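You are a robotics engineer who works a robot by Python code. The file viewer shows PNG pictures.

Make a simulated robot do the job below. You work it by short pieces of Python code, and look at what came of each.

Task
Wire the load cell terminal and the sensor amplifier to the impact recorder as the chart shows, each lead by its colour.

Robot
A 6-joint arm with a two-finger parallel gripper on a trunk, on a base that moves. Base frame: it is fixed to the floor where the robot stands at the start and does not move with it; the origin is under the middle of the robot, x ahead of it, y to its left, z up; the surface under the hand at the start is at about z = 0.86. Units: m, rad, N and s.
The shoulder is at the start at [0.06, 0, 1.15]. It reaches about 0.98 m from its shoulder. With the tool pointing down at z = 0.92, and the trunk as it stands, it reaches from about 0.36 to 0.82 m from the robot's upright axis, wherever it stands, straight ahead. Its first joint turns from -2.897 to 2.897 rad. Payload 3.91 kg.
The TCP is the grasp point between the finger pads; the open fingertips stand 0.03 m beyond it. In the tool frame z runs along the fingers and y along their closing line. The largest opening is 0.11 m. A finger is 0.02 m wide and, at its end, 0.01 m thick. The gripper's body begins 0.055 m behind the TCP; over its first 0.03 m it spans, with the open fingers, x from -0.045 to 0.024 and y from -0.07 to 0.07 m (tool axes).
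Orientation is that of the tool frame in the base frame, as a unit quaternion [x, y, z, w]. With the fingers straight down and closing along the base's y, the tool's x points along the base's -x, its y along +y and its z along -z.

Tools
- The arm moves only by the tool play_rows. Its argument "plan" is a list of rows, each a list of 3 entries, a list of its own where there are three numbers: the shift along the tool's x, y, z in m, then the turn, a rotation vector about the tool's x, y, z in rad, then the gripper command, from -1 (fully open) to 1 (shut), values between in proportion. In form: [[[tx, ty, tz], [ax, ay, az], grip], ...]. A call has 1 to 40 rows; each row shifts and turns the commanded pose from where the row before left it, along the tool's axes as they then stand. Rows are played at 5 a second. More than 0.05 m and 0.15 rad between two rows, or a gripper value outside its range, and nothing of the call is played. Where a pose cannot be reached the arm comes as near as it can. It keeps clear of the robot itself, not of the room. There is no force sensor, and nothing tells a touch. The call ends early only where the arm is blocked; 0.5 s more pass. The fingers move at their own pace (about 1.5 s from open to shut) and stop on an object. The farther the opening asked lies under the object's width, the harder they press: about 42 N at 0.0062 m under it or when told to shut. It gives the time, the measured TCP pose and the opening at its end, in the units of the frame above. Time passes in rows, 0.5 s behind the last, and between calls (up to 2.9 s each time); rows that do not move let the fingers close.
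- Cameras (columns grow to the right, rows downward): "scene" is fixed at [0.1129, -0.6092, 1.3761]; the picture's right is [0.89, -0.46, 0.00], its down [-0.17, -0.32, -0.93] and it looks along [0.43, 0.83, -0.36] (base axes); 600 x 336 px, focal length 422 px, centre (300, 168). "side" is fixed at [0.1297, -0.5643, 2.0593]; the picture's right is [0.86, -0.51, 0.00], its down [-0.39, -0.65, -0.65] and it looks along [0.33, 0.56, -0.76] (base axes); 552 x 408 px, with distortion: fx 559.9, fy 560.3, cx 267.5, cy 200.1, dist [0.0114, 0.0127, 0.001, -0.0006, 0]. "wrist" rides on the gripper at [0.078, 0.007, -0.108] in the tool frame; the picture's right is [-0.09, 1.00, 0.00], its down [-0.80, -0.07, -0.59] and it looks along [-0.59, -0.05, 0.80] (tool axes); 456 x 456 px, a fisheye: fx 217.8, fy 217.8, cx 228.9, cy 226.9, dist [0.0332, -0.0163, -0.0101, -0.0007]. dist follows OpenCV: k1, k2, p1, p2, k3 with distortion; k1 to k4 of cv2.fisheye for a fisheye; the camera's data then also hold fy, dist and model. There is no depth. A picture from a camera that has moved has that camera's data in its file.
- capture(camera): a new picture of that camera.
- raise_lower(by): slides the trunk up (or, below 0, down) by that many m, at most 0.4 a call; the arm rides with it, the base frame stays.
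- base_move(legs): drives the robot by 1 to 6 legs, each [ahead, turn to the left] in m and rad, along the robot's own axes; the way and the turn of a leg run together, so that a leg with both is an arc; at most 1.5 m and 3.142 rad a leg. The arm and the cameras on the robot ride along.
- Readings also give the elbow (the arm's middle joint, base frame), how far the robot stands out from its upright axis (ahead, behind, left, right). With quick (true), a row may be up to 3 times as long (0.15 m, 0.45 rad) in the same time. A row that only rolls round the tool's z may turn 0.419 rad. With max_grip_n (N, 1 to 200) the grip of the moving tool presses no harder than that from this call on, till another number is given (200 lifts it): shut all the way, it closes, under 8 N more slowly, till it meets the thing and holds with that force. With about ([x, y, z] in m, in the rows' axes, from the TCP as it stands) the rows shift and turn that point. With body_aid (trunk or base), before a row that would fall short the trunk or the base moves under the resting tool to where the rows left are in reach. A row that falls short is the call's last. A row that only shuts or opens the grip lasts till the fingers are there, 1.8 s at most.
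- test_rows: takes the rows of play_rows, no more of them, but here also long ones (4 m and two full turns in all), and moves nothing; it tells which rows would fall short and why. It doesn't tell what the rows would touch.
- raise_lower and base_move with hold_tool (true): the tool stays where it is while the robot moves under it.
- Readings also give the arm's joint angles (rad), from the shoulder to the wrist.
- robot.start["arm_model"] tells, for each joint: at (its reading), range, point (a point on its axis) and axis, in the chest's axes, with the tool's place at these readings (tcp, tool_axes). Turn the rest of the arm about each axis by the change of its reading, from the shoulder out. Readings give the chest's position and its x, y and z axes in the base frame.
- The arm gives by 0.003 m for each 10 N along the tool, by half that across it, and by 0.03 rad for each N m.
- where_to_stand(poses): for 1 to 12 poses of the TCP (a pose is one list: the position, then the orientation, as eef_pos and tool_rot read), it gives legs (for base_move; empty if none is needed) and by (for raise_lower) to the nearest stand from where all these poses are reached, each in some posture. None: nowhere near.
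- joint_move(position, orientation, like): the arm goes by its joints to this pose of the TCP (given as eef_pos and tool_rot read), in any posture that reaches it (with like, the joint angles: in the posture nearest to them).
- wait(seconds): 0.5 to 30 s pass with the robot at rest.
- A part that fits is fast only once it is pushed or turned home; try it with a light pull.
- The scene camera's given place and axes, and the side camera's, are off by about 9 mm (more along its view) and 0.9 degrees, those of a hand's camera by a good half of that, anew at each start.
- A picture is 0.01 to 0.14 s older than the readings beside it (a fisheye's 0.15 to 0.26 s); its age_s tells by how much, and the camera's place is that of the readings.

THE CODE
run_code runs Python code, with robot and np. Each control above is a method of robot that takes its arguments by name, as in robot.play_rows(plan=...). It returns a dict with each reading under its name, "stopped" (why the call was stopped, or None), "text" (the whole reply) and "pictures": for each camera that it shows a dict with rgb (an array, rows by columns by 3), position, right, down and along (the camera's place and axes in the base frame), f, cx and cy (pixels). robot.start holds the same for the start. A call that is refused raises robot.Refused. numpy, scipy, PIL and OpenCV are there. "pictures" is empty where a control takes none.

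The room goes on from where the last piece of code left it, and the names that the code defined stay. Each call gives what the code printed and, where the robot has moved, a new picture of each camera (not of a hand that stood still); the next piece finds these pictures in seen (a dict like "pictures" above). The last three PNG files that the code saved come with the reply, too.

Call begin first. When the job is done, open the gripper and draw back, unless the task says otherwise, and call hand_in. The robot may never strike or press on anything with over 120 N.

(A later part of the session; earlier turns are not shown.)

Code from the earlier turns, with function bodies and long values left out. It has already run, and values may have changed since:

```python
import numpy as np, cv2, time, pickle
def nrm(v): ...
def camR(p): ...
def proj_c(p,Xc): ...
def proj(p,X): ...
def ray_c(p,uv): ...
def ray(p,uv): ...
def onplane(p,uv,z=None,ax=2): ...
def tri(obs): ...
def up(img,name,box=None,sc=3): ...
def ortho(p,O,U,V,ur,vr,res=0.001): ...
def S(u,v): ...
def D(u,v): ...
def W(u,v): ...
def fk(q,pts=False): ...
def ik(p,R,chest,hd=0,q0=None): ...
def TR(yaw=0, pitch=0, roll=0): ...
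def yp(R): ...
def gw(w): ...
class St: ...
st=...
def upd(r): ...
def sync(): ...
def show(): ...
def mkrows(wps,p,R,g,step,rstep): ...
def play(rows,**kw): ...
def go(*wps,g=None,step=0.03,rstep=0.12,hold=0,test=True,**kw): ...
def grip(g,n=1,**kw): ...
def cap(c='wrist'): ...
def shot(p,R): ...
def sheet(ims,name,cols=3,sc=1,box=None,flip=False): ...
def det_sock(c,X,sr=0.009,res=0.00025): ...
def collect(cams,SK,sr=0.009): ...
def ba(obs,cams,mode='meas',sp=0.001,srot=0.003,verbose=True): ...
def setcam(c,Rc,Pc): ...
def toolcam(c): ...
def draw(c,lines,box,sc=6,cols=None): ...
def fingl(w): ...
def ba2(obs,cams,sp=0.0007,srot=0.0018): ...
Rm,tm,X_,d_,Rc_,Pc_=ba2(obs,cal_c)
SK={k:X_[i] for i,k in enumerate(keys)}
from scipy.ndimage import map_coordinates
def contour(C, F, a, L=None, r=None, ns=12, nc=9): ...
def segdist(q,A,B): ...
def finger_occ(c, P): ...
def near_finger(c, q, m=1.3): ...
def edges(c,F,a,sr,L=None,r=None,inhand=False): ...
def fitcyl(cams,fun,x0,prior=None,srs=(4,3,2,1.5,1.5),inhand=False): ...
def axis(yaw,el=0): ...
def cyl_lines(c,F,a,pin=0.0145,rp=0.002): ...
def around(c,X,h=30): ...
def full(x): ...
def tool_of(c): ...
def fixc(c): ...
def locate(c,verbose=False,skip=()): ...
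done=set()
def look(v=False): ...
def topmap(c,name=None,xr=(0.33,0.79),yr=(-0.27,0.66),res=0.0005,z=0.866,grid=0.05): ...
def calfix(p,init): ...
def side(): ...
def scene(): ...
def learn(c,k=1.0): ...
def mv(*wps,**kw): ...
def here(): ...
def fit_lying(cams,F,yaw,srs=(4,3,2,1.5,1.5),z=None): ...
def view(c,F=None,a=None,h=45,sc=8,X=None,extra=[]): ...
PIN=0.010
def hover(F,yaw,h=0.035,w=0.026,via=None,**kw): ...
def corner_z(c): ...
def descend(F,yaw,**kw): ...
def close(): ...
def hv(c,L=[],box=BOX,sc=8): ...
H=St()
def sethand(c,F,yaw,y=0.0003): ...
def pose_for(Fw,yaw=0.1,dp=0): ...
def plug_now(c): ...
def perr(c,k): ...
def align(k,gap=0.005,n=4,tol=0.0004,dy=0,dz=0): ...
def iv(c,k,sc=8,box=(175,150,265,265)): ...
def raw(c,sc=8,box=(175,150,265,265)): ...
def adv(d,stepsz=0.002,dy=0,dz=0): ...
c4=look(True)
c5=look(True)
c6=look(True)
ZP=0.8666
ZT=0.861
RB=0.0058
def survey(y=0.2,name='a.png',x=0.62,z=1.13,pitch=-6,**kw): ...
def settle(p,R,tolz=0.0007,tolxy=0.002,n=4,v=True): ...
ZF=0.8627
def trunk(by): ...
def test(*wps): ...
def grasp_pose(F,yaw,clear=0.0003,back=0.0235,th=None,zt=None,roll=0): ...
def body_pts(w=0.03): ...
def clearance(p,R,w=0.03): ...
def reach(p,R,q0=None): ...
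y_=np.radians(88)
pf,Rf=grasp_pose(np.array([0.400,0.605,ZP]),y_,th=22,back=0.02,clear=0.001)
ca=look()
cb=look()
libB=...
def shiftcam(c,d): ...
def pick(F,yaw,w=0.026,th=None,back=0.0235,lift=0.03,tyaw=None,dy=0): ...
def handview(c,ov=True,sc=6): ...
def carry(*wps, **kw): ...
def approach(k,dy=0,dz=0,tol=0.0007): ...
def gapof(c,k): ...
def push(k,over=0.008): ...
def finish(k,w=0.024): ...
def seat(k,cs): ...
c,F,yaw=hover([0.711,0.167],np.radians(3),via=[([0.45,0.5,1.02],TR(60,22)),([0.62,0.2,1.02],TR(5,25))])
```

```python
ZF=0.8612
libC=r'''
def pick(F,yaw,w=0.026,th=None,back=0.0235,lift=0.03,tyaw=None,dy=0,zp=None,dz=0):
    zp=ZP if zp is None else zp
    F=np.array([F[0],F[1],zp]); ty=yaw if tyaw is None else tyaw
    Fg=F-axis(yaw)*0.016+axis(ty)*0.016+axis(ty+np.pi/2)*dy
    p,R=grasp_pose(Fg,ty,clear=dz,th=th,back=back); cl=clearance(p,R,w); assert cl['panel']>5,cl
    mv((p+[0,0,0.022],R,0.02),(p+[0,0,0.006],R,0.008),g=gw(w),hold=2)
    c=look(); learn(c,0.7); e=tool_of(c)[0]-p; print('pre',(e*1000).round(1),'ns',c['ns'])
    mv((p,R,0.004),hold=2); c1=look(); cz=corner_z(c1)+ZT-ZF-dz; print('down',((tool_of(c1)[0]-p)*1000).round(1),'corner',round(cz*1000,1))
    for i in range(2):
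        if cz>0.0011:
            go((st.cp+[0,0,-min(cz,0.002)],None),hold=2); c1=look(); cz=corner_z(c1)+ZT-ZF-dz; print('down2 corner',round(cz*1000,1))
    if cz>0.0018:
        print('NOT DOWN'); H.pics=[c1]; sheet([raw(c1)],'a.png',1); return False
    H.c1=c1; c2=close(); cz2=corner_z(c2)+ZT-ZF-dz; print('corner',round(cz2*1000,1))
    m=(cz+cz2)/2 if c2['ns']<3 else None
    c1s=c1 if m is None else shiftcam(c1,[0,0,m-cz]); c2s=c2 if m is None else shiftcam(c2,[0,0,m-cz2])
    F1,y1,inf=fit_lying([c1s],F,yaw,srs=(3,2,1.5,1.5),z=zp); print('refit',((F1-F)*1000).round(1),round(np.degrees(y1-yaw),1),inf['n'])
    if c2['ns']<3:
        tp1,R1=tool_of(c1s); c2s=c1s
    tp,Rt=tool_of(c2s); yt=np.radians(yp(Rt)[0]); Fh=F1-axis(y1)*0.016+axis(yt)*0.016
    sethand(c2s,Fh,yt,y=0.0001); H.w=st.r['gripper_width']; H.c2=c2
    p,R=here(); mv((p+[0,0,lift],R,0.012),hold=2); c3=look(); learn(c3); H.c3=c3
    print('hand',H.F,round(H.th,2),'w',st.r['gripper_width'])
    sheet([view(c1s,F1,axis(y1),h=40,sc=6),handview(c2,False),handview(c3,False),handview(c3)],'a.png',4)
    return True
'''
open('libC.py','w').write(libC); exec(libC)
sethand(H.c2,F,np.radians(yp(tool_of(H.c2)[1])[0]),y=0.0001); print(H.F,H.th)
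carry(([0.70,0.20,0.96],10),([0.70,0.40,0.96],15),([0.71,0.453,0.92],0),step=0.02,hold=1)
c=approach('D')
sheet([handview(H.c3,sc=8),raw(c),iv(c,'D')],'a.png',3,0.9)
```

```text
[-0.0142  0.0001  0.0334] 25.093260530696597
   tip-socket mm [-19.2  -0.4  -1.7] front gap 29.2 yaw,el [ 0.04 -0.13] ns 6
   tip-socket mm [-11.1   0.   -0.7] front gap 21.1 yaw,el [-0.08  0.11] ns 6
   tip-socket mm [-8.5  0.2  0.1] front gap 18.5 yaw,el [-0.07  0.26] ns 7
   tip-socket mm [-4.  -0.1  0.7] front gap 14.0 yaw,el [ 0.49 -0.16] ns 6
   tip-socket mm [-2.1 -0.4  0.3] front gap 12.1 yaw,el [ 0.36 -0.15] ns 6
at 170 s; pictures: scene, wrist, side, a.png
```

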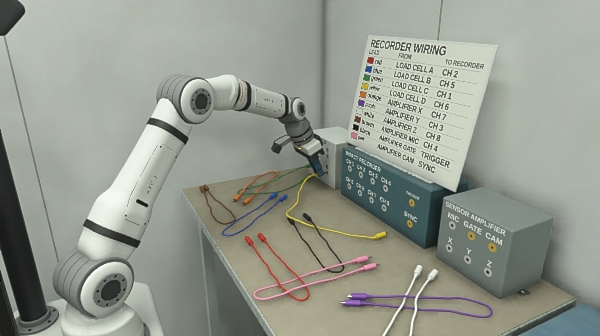

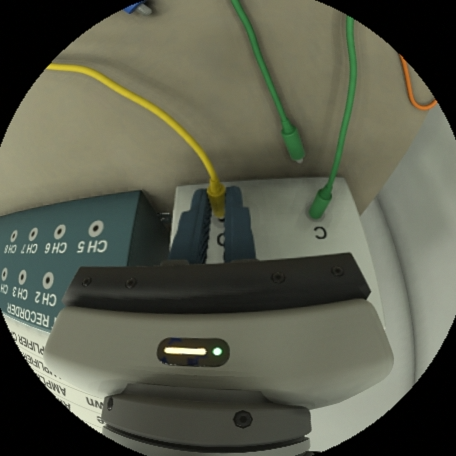

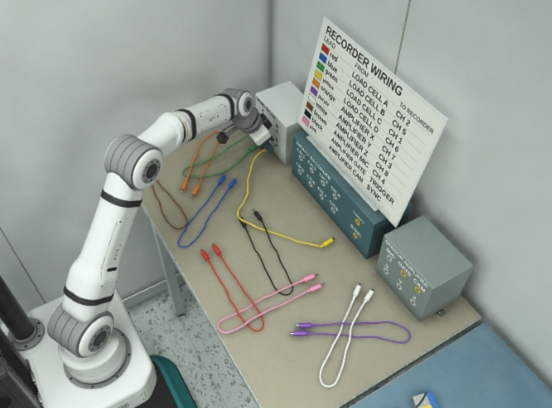

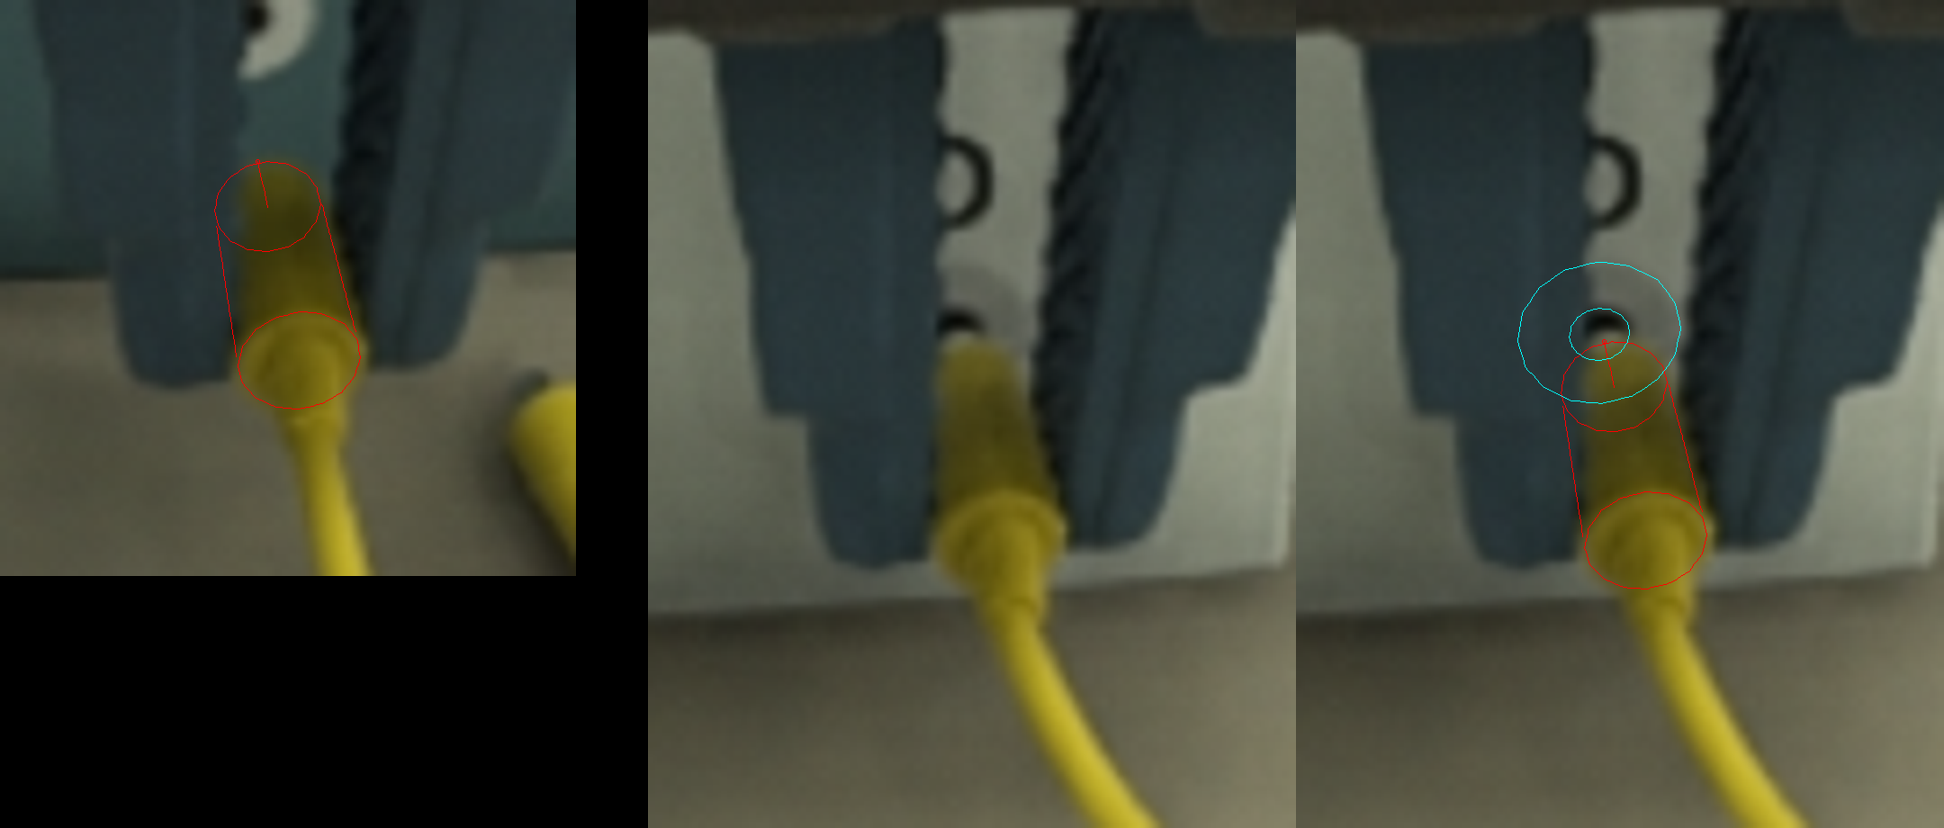

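```python
if push('D'): c=finish('D')
```

```text
tip-socket mm [2.7 0.2 0.1] front gap 7.3 yaw,el [ 0.02 -0.34] ns 6
      lag 1.3
   tip-socket mm [ 5.   0.1 -0.2] front gap 5.0 yaw,el [-0.03 -0.43] ns 6
      lag 3.0
   tip-socket mm [11.2  0.2 -0.1] front gap -1.2 yaw,el [ 0.02 -0.88] ns 6
   tip-socket mm [11.2  0.2 -0.1] front gap -1.2 yaw,el [-0.03 -1.07] ns 6
home gap -1.2 lag 6.8 w 0.0111
pull: moved -0.3
   tip-socket mm [11.5  0.  -0.2] front gap -1.5 yaw,el [-0.13  0.06] ns 6
re-press -0.2
seat offset mm 0.95 75
at 180 s; pictures: scene, wrist, side, b.png, c.png
```

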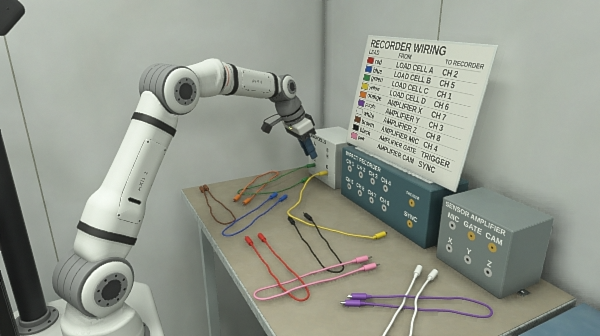

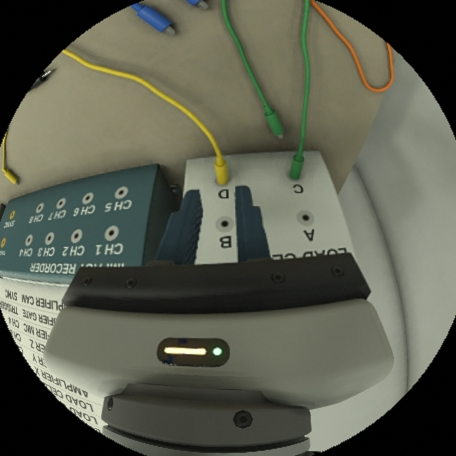

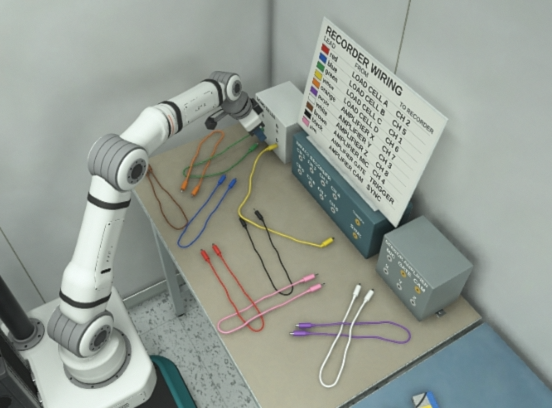

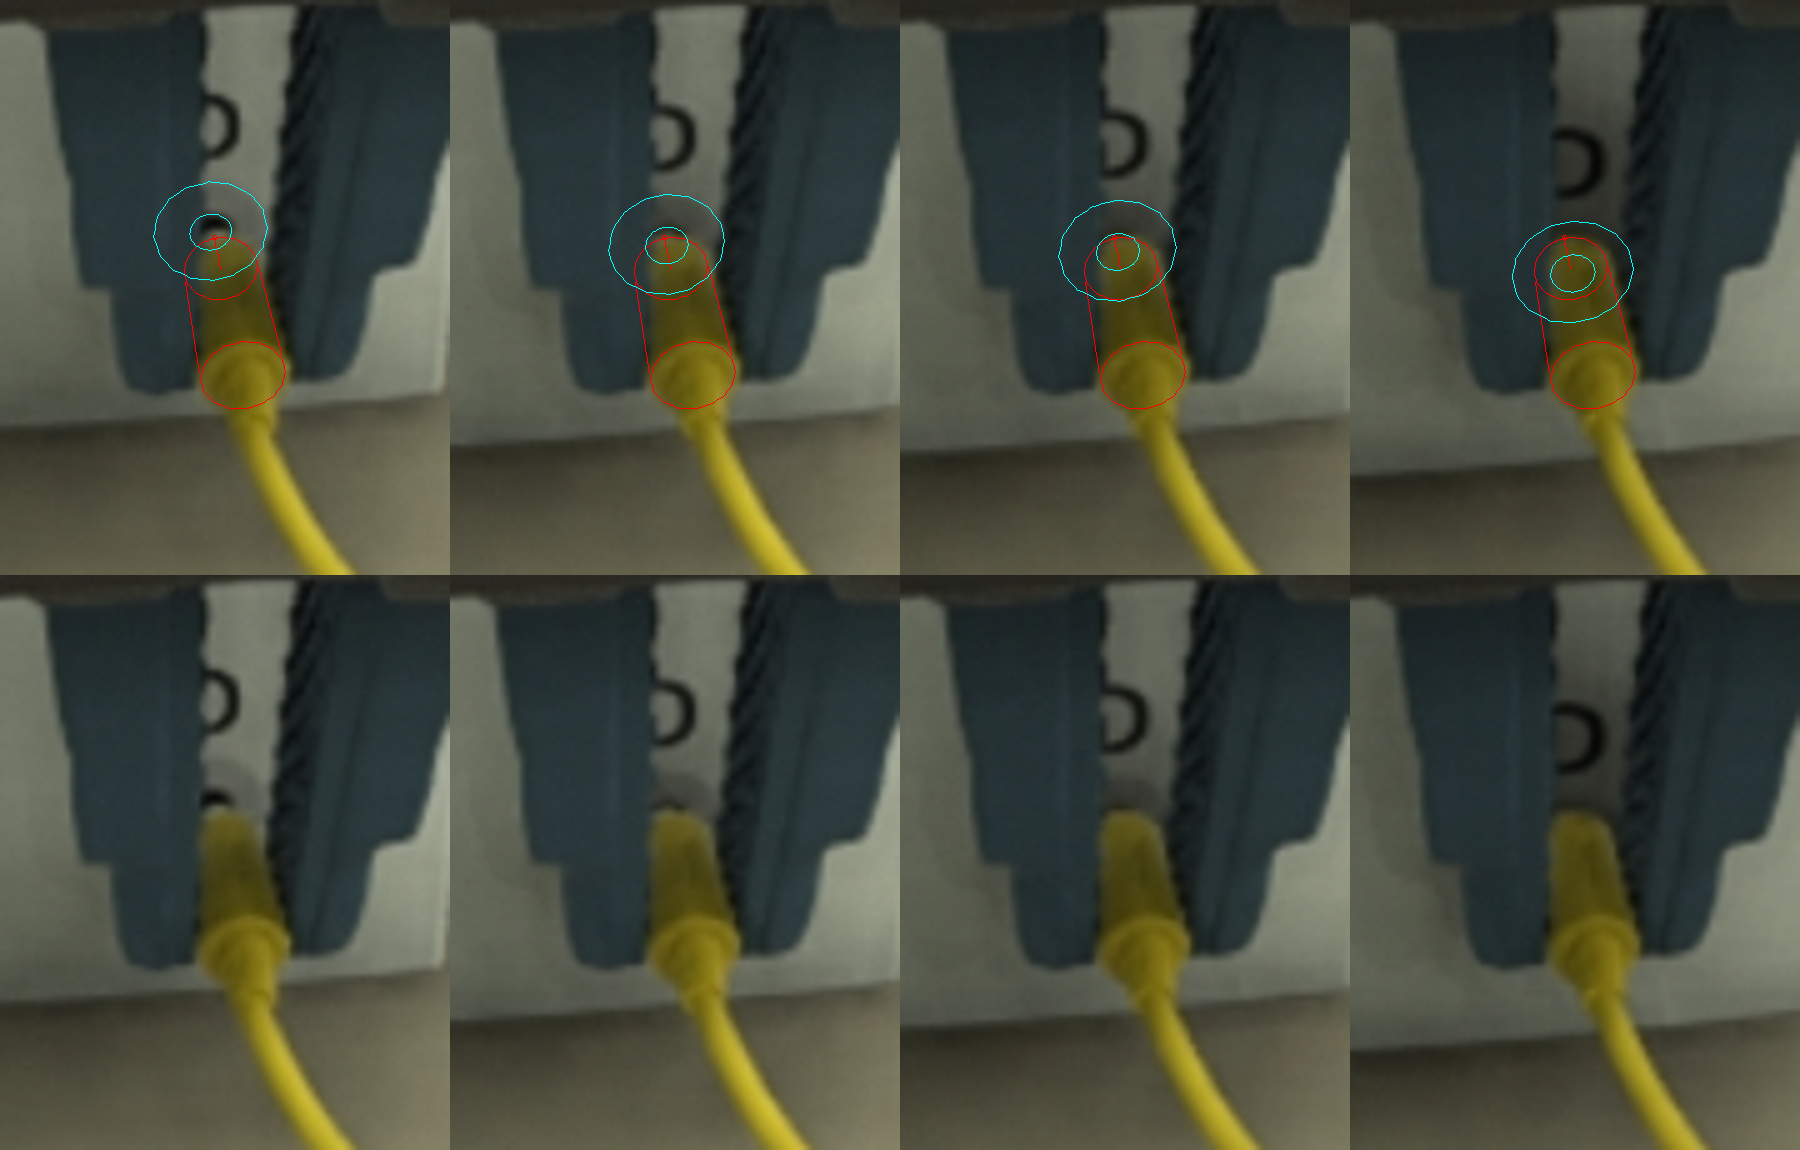

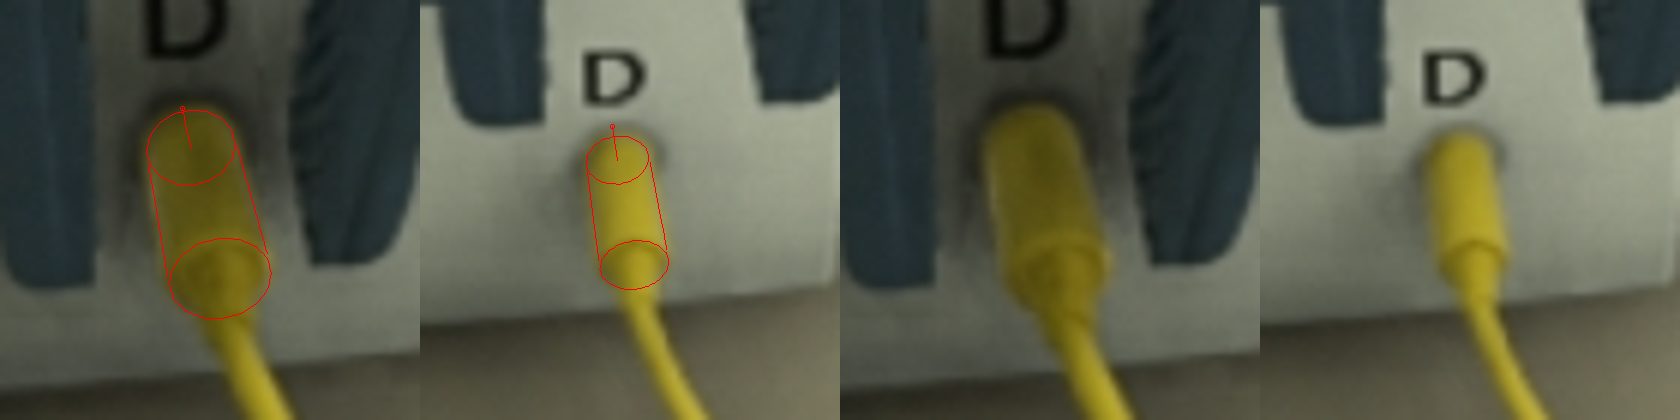

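```python
seat('C',[c4,c5]); seat('C',[c,c6])
cs=survey(0.3,x=0.64,z=1.10,xr=(0.36,0.79),yr=(-0.05,0.66),res=0.0004)
```

```text
seat offset mm 0.83 69
seat offset mm 0.89 74
at 181 s; pictures: scene, wrist, side, c.png, a.png
```

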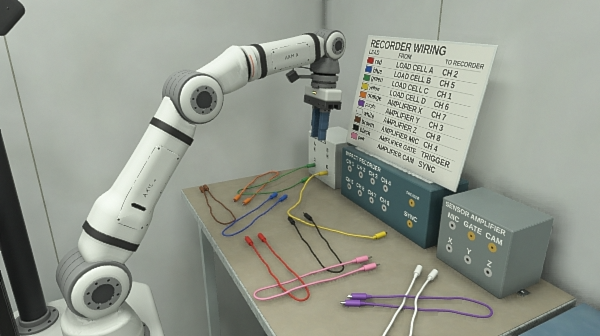

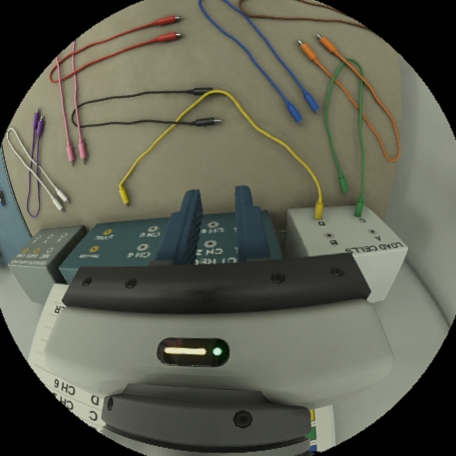

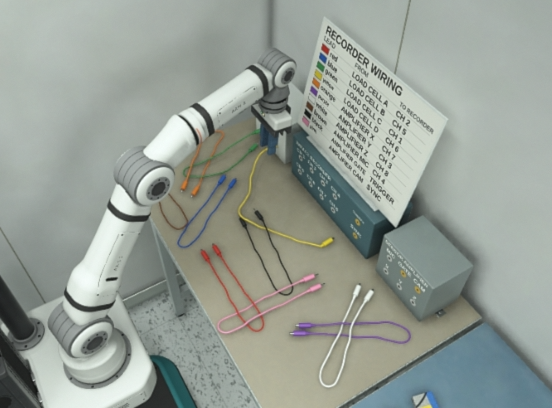

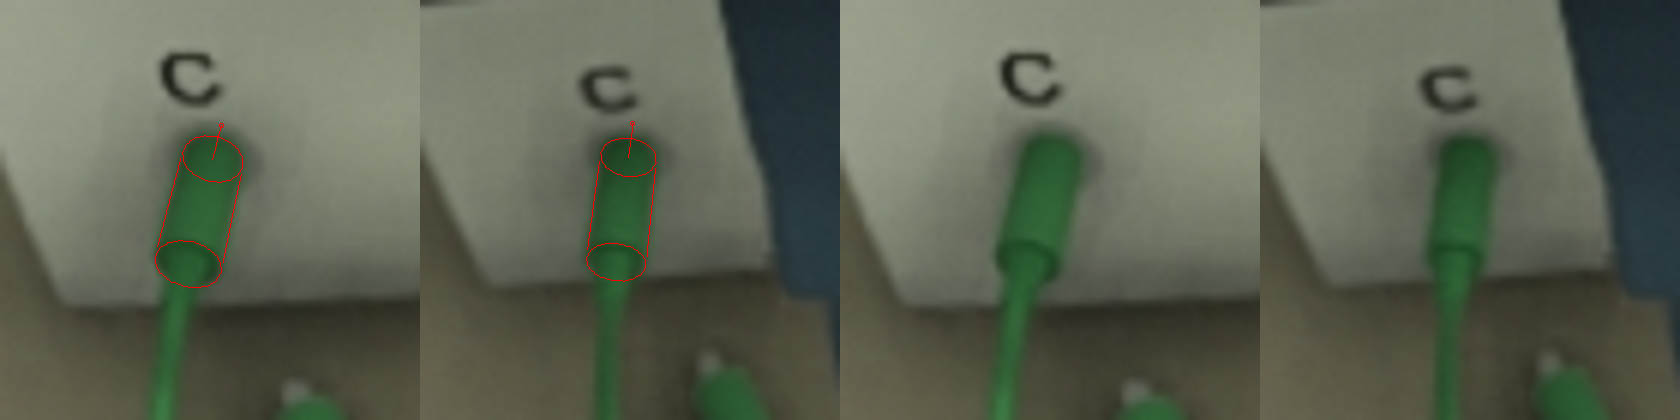

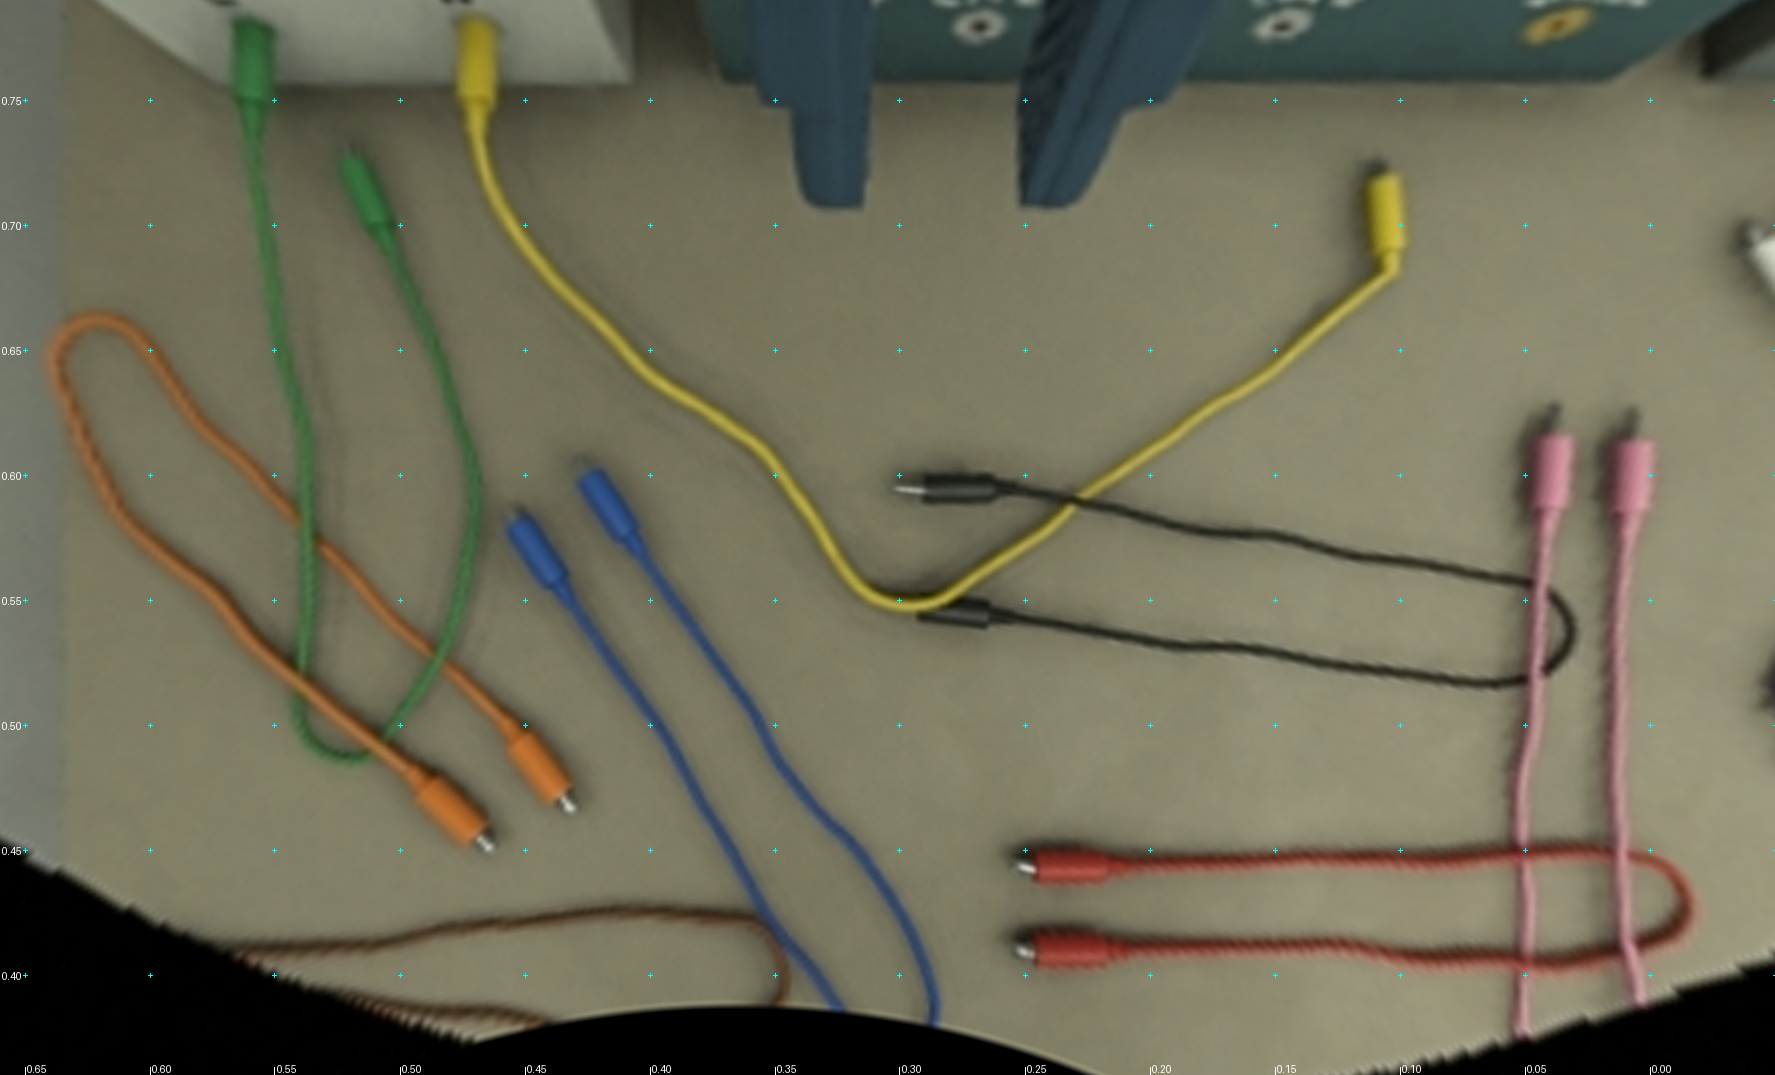

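```python
def hv2(c,F,yaw,name='a.png'): sheet([view(c,F,axis(yaw),sc=6,h=55),view(c,X=F-axis(yaw)*0.012,sc=6,h=55)],name,2)
c,F,yaw=hover([0.581,0.452],np.radians(32),via=[([0.57,0.43,1.0],TR(30,25))]); hv2(c,F,yaw,'b.png')
if np.linalg.norm(F[:2]-[0.581,0.452])<0.005: pick(F,yaw,w=0.024)
```

```text
locate n 4 d [ 0.1  0.  -0. ] [ 0.01 -0.02 -0.  ] res 0.02
plug [0.5812 0.453  0.8666] 33.3 n 37 med 0.08 shift [0.2 1.  0. ]
pre [1.3 1.2 5.9] ns 2
down [-0.2  1.1  0.2] corner 0.2
width 0.0105
  locate n 2 d [-0.5 -0.1 -0.6] [ 0.01  0.04 -0.06] res 0.03
corner -0.5
refit [-1.  -0.6  0. ] -0.9 39
hand [-0.0121  0.0001  0.0342] 25.06 w 0.0105
at 188 s; pictures: scene, wrist, side, b.png, a.png
```

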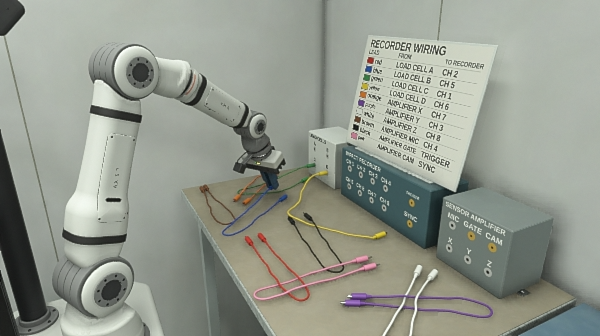

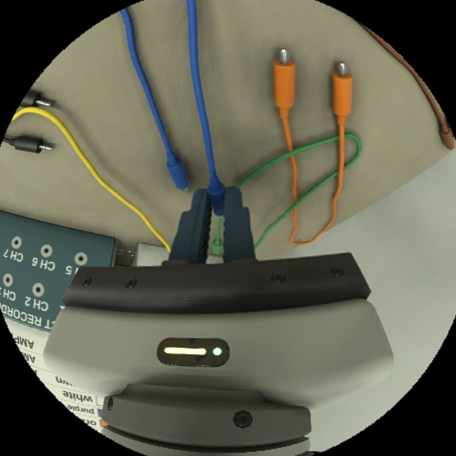

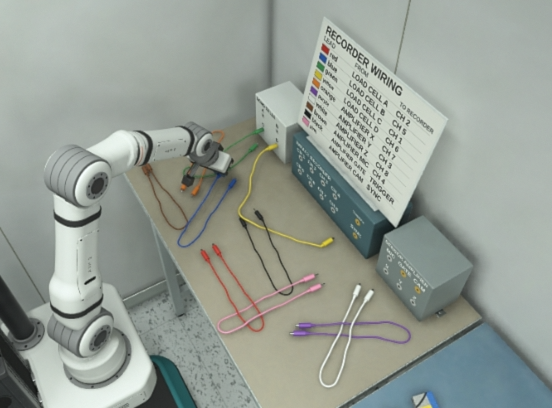

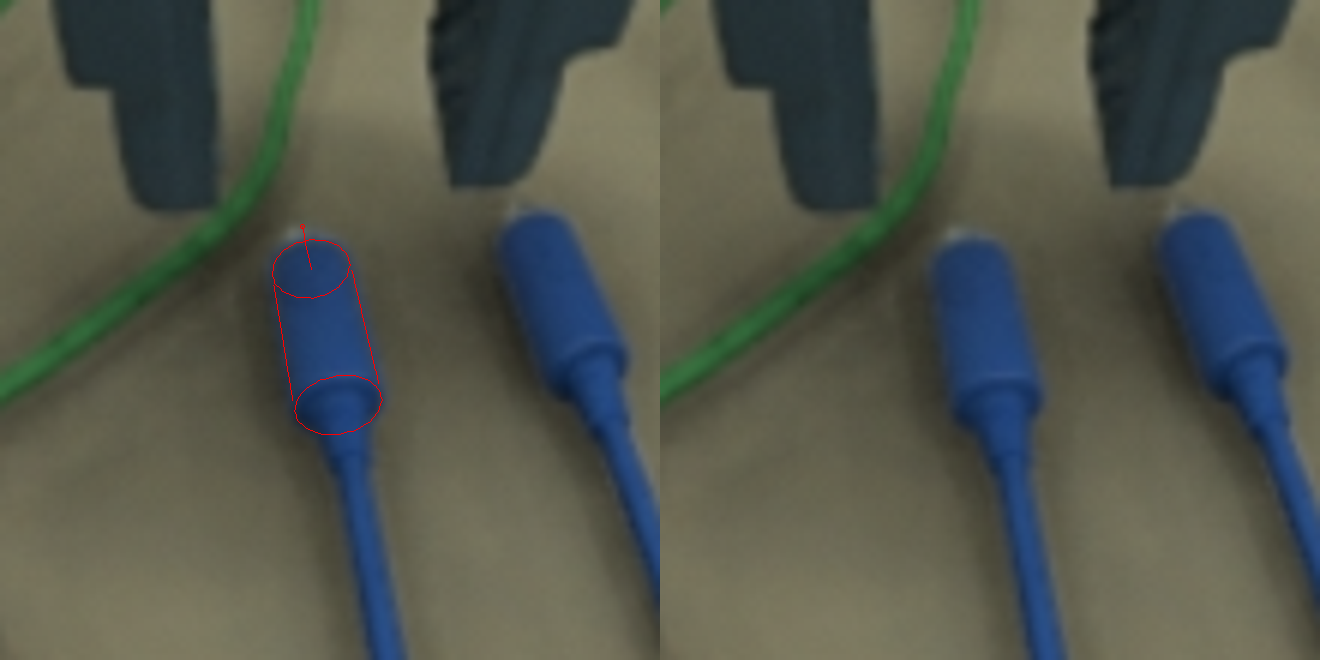

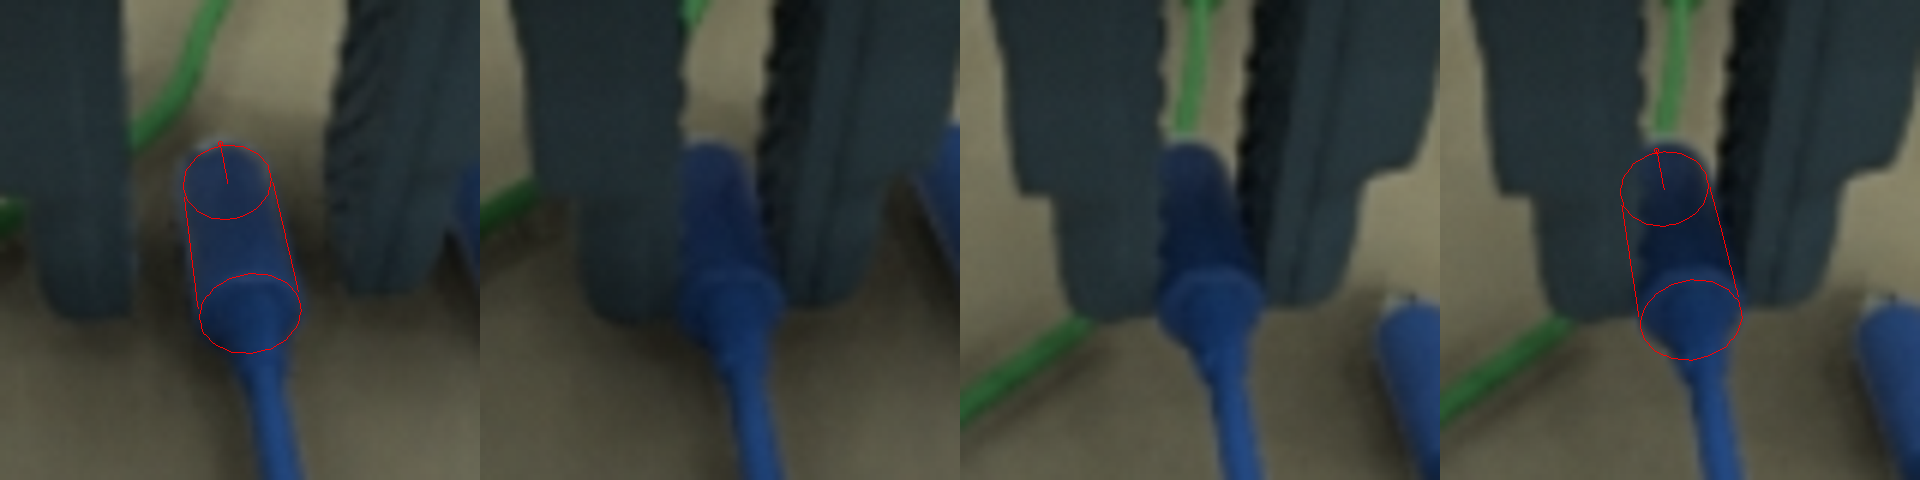

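```python
libD=r'''
def front_edge(c,F,a,sr=3.0):
    tc=setcam(c,Rm,tm); v=tm-F; e1=nrm(v-(v@a)*a); e2=np.cross(a,e1); out=[]
    if '_sp' not in c:
        from scipy.ndimage import spline_filter
        c['_sp']=[spline_filter(c['rgb'][...,k].astype(float),3) for k in range(3)]
    s=np.arange(-sr-0.6,sr+0.61,0.1); G=0
    for t in np.linspace(-0.1,0.55,7):
        d=e1*np.cos(t)+e2*np.sin(t)*(-1 if e2[1]>0 else 1); q=proj(tc,F+RB*d); n=nrm(q-proj(tc,F)); Q=q+s[:,None]*n
        V=np.stack([map_coordinates(c['_sp'][k],[Q[:,1],Q[:,0]],order=3,prefilter=False) for k in range(3)],-1)
        G=G+np.linalg.norm(V[10:]-V[:-10],axis=1)/7
    i=G.argmax(); return s[5:-5][i],G[i]
def handfix(c,ss=0.0007,sh=0.0007,apply=True):
    tc=setcam(c,Rm,tm); u=np.array([H.a[2],0,-H.a[0]])*-1
    d,g=front_edge(c,H.F,H.a); q=lambda F:proj(tc,F+RB*u)[1]
    J=np.array([(q(H.F+H.a*1e-3)-q(H.F))/1e-3*ss,(q(H.F+u*1e-3)-q(H.F))/1e-3*sh]); x=J*d/(J@J+0.3**2)*[ss,sh]
    print('handfix edge px',round(d,2),'grad',round(g),'ds,dh mm',(x*1000).round(2))
    if apply and abs(d)<2.9: H.F=H.F+H.a*x[0]+u*x[1]
'''
open('libD.py','w').write(libD); exec(libD)
handfix(H.c2,apply=False); handfix(H.c3)
carry(([0.60,0.455,0.96],25),([0.70,0.453,0.965],0),step=0.02,hold=1)
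c=approach('B')
sheet([handview(H.c3,sc=8),raw(c),iv(c,'B')],'a.png',3,0.9)
```

```text
handfix edge px 1.3 grad 38 ds,dh mm [0.46 0.77]
handfix edge px 1.4 grad 52 ds,dh mm [0.5  0.83]
   tip-socket mm [-18.5   0.   -1.1] front gap 28.5 yaw,el [0.11 0.12] ns 9
   tip-socket mm [-12.7   0.4  -0. ] front gap 22.7 yaw,el [ 0.17 -0.32] ns 9
   tip-socket mm [-7.8 -0.3 -0.9] front gap 17.8 yaw,el [ 0.13 -0.18] ns 9
   tip-socket mm [-2.2 -0.7  1.7] front gap 12.2 yaw,el [0.13 0.14] ns 9
   tip-socket mm [-2.7  0.   1.4] front gap 12.7 yaw,el [0.14 0.14] ns 9
   tip-socket mm [-2.4  0.1 -0.3] front gap 12.4 yaw,el [0.14 0.13] ns 9
at 196 s; pictures: scene, wrist, side, a.png
```

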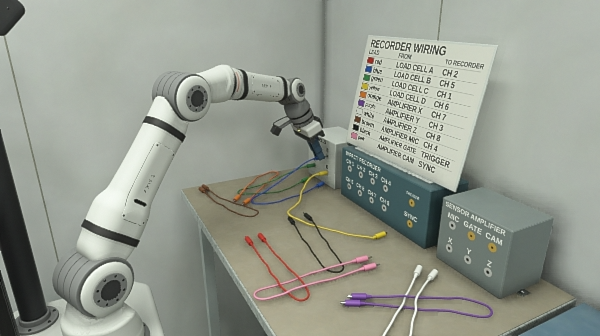

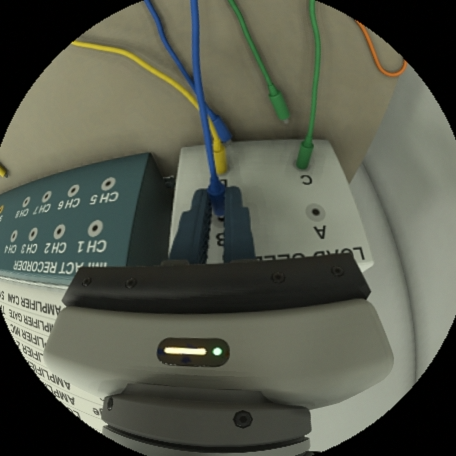

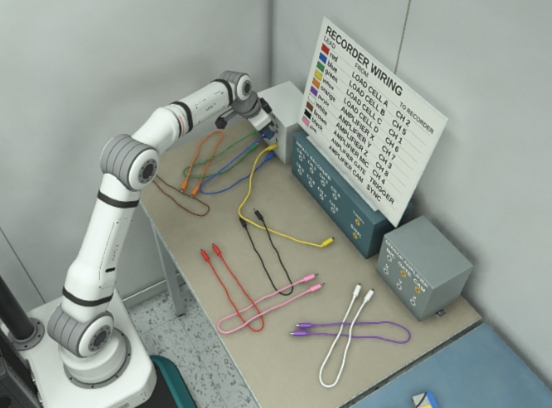

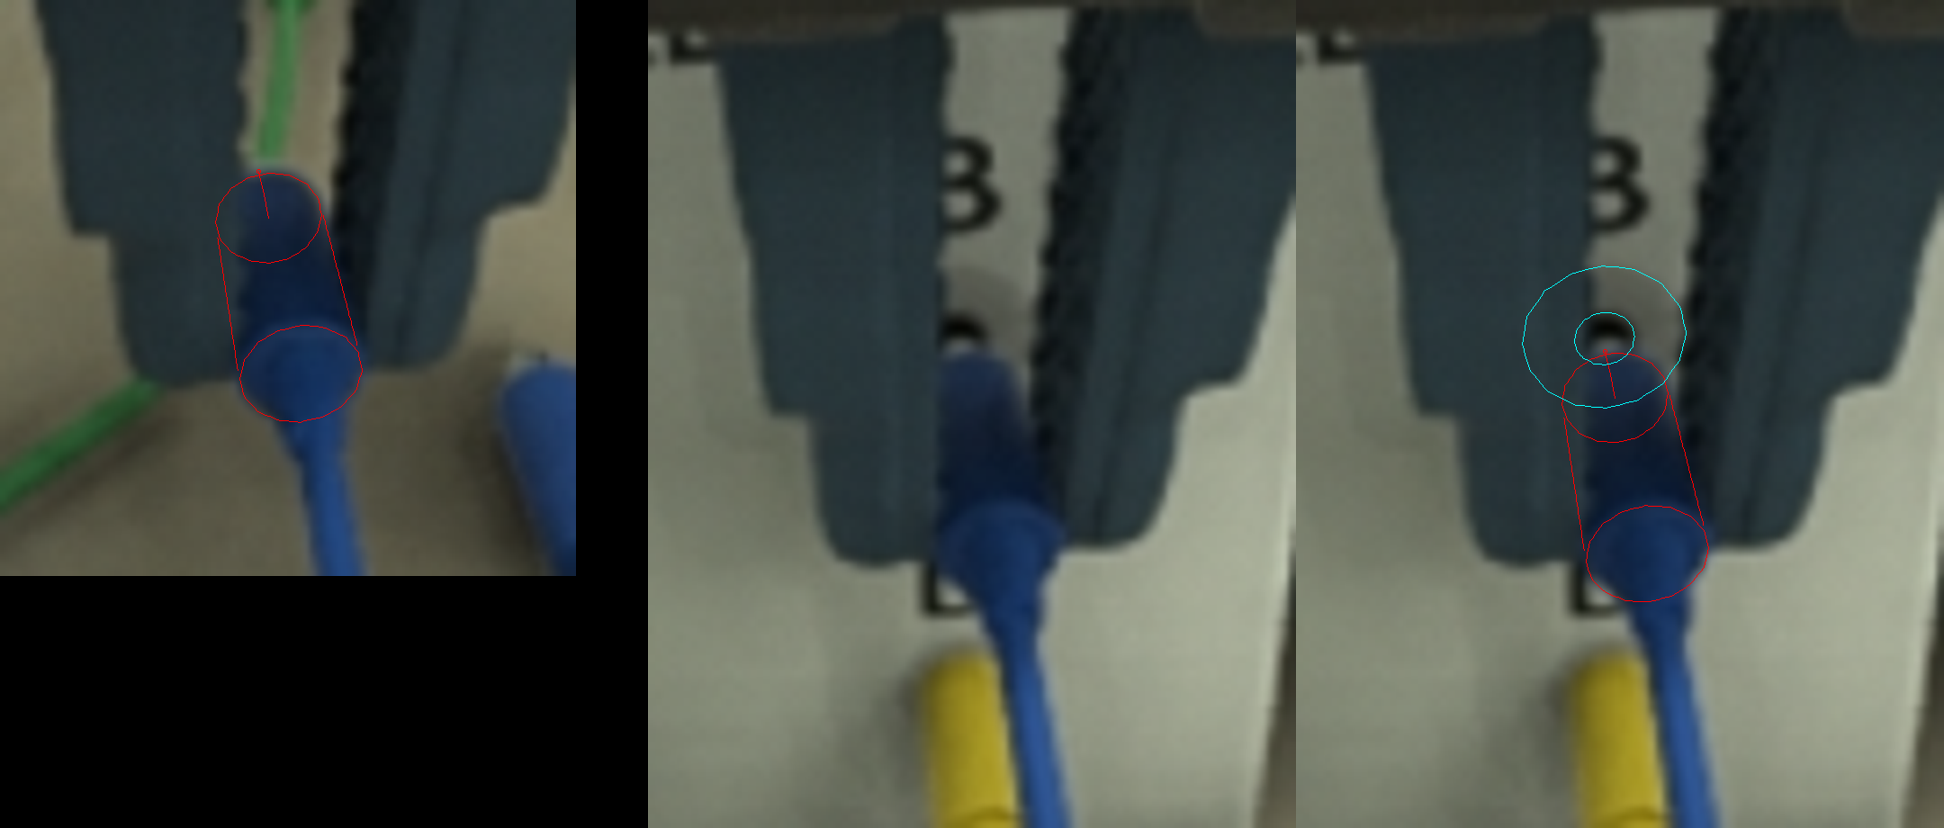

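```python
carry(([0.71,0.453,0.955],0),([0.66,0.44,0.93],10),([0.59,0.40,0.90],15),step=0.015,hold=2)
c=look(); learn(c)
def sidemap(name='b.png',**kw):
    s_=side(); return topmap(s_,name,**kw)
topmap(c,'a.png',xr=(0.45,0.79),yr=(0.15,0.66),res=0.0004)
s_=scene(); up(s_['rgb'],'b.png',(180,110,400,270),6)
```

```text
at 200 s; pictures: scene, wrist, side, a.png, b.png
```

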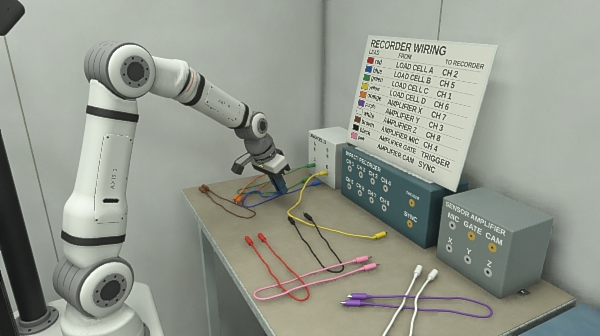

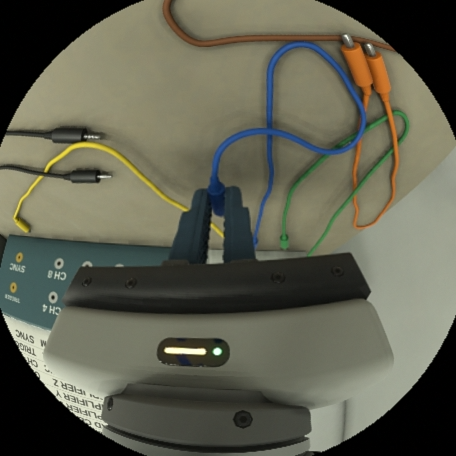

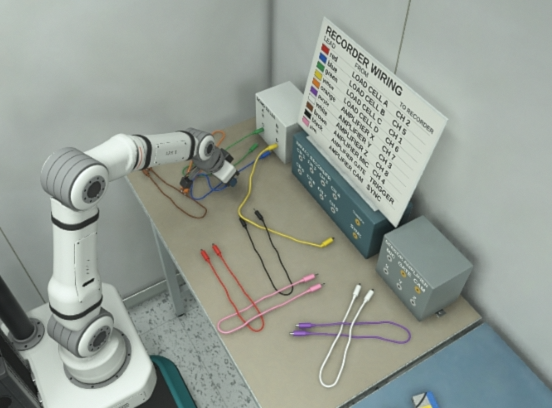

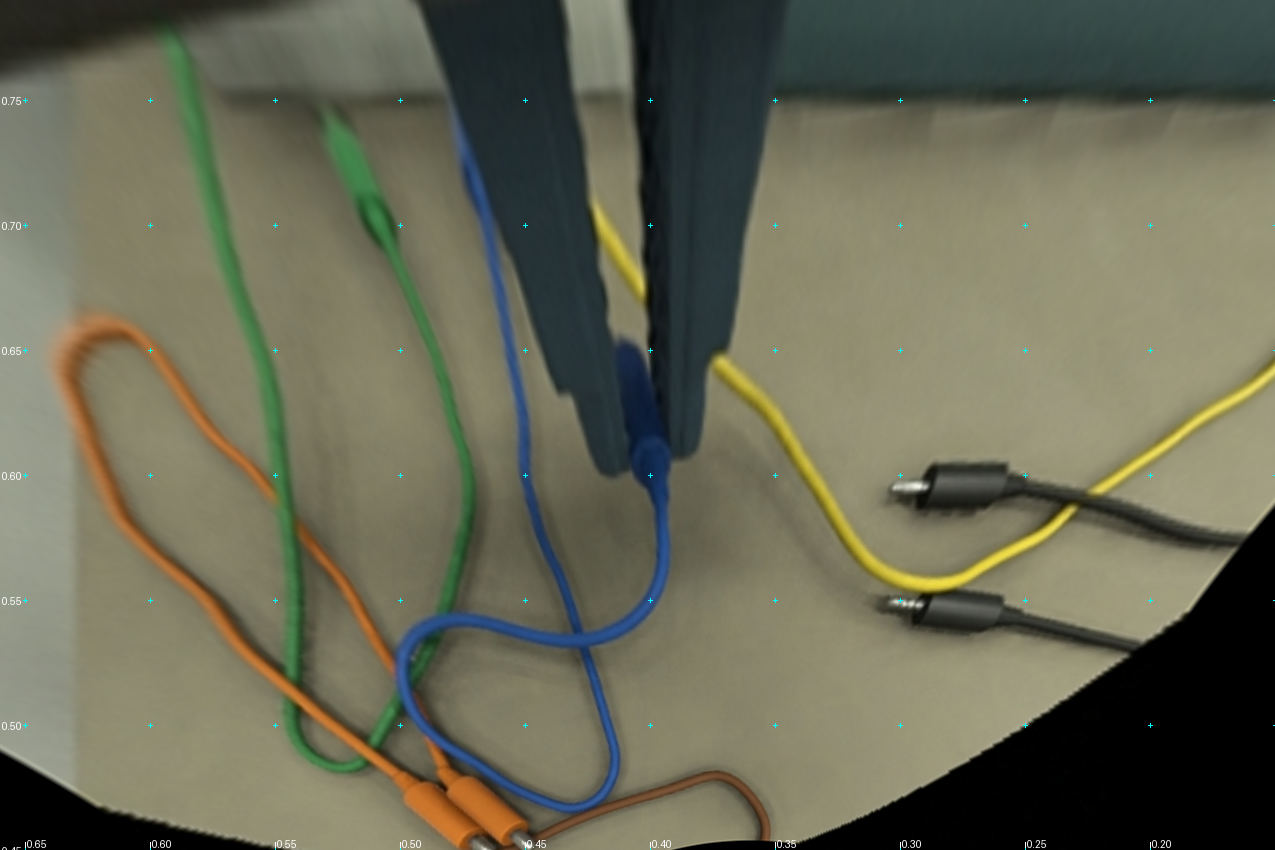

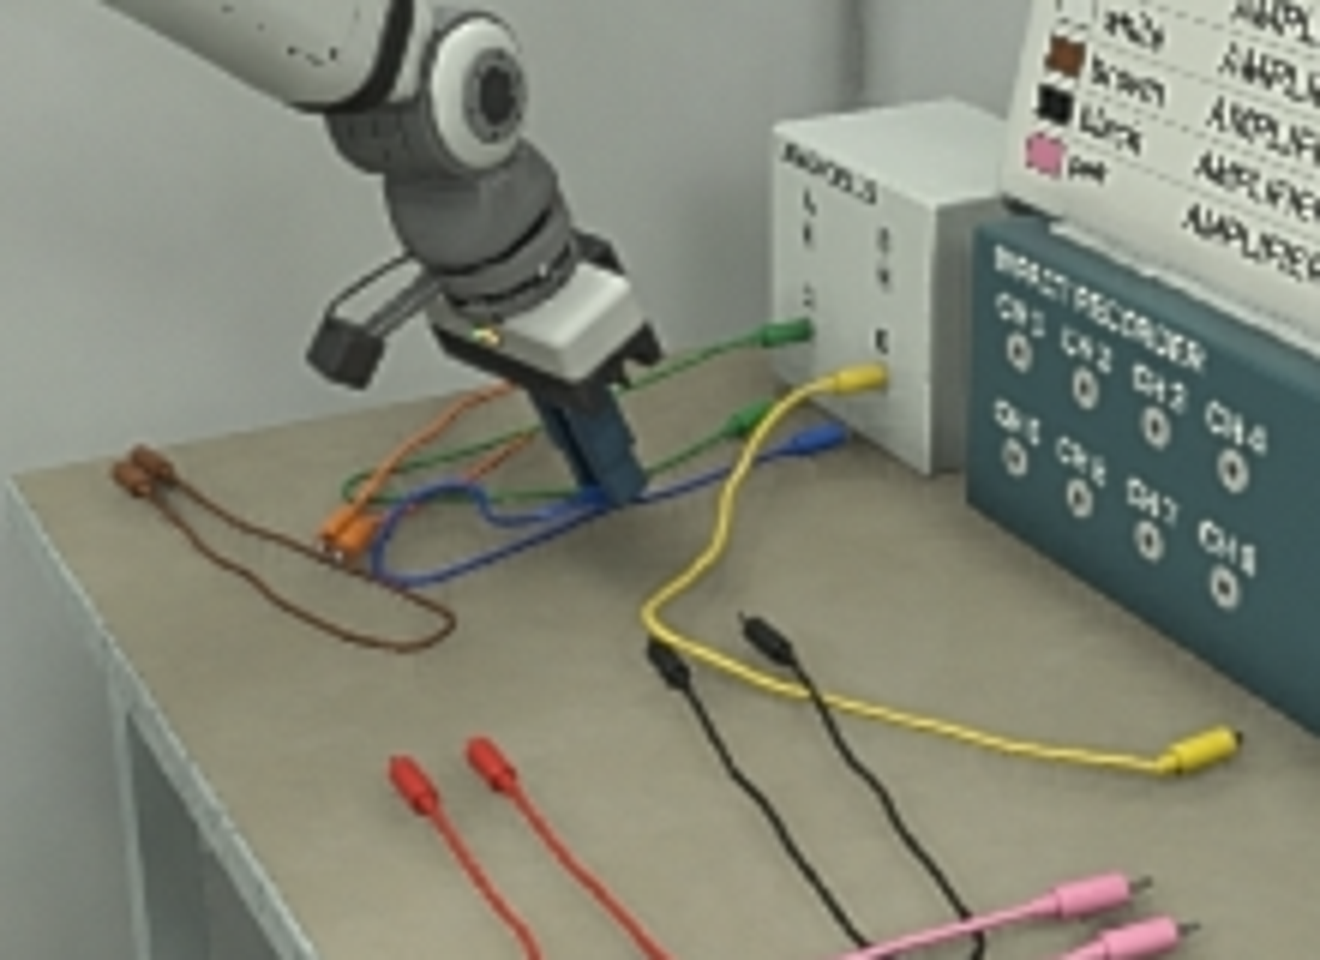

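```python
pp=pose_for([0.42,0.38,1.28],10); print(reach(*pp))
carry(([0.58,0.40,0.98],15),([0.52,0.39,1.12],15),([0.44,0.38,1.22],10),step=0.02,hold=2)
s_=scene(); up(s_['rgb'],'a.png',(170,20,400,270),5); show()
```

```text
(array([-0.65, -0.16,  0.  ,  1.3 , -0.2 ,  1.61,  0.43]), np.float64(0.0))
t 204.5 p [0.4152 0.3742 1.2469] ypr [ 9.83 25.02 -0.18] w 0.0105 q [-0.614, -0.188, 0.0, 1.497, -0.183, 1.435, 0.426] cmd-meas [3.4 4.4 2. ]
at 205 s; pictures: scene, wrist, side, a.png
```

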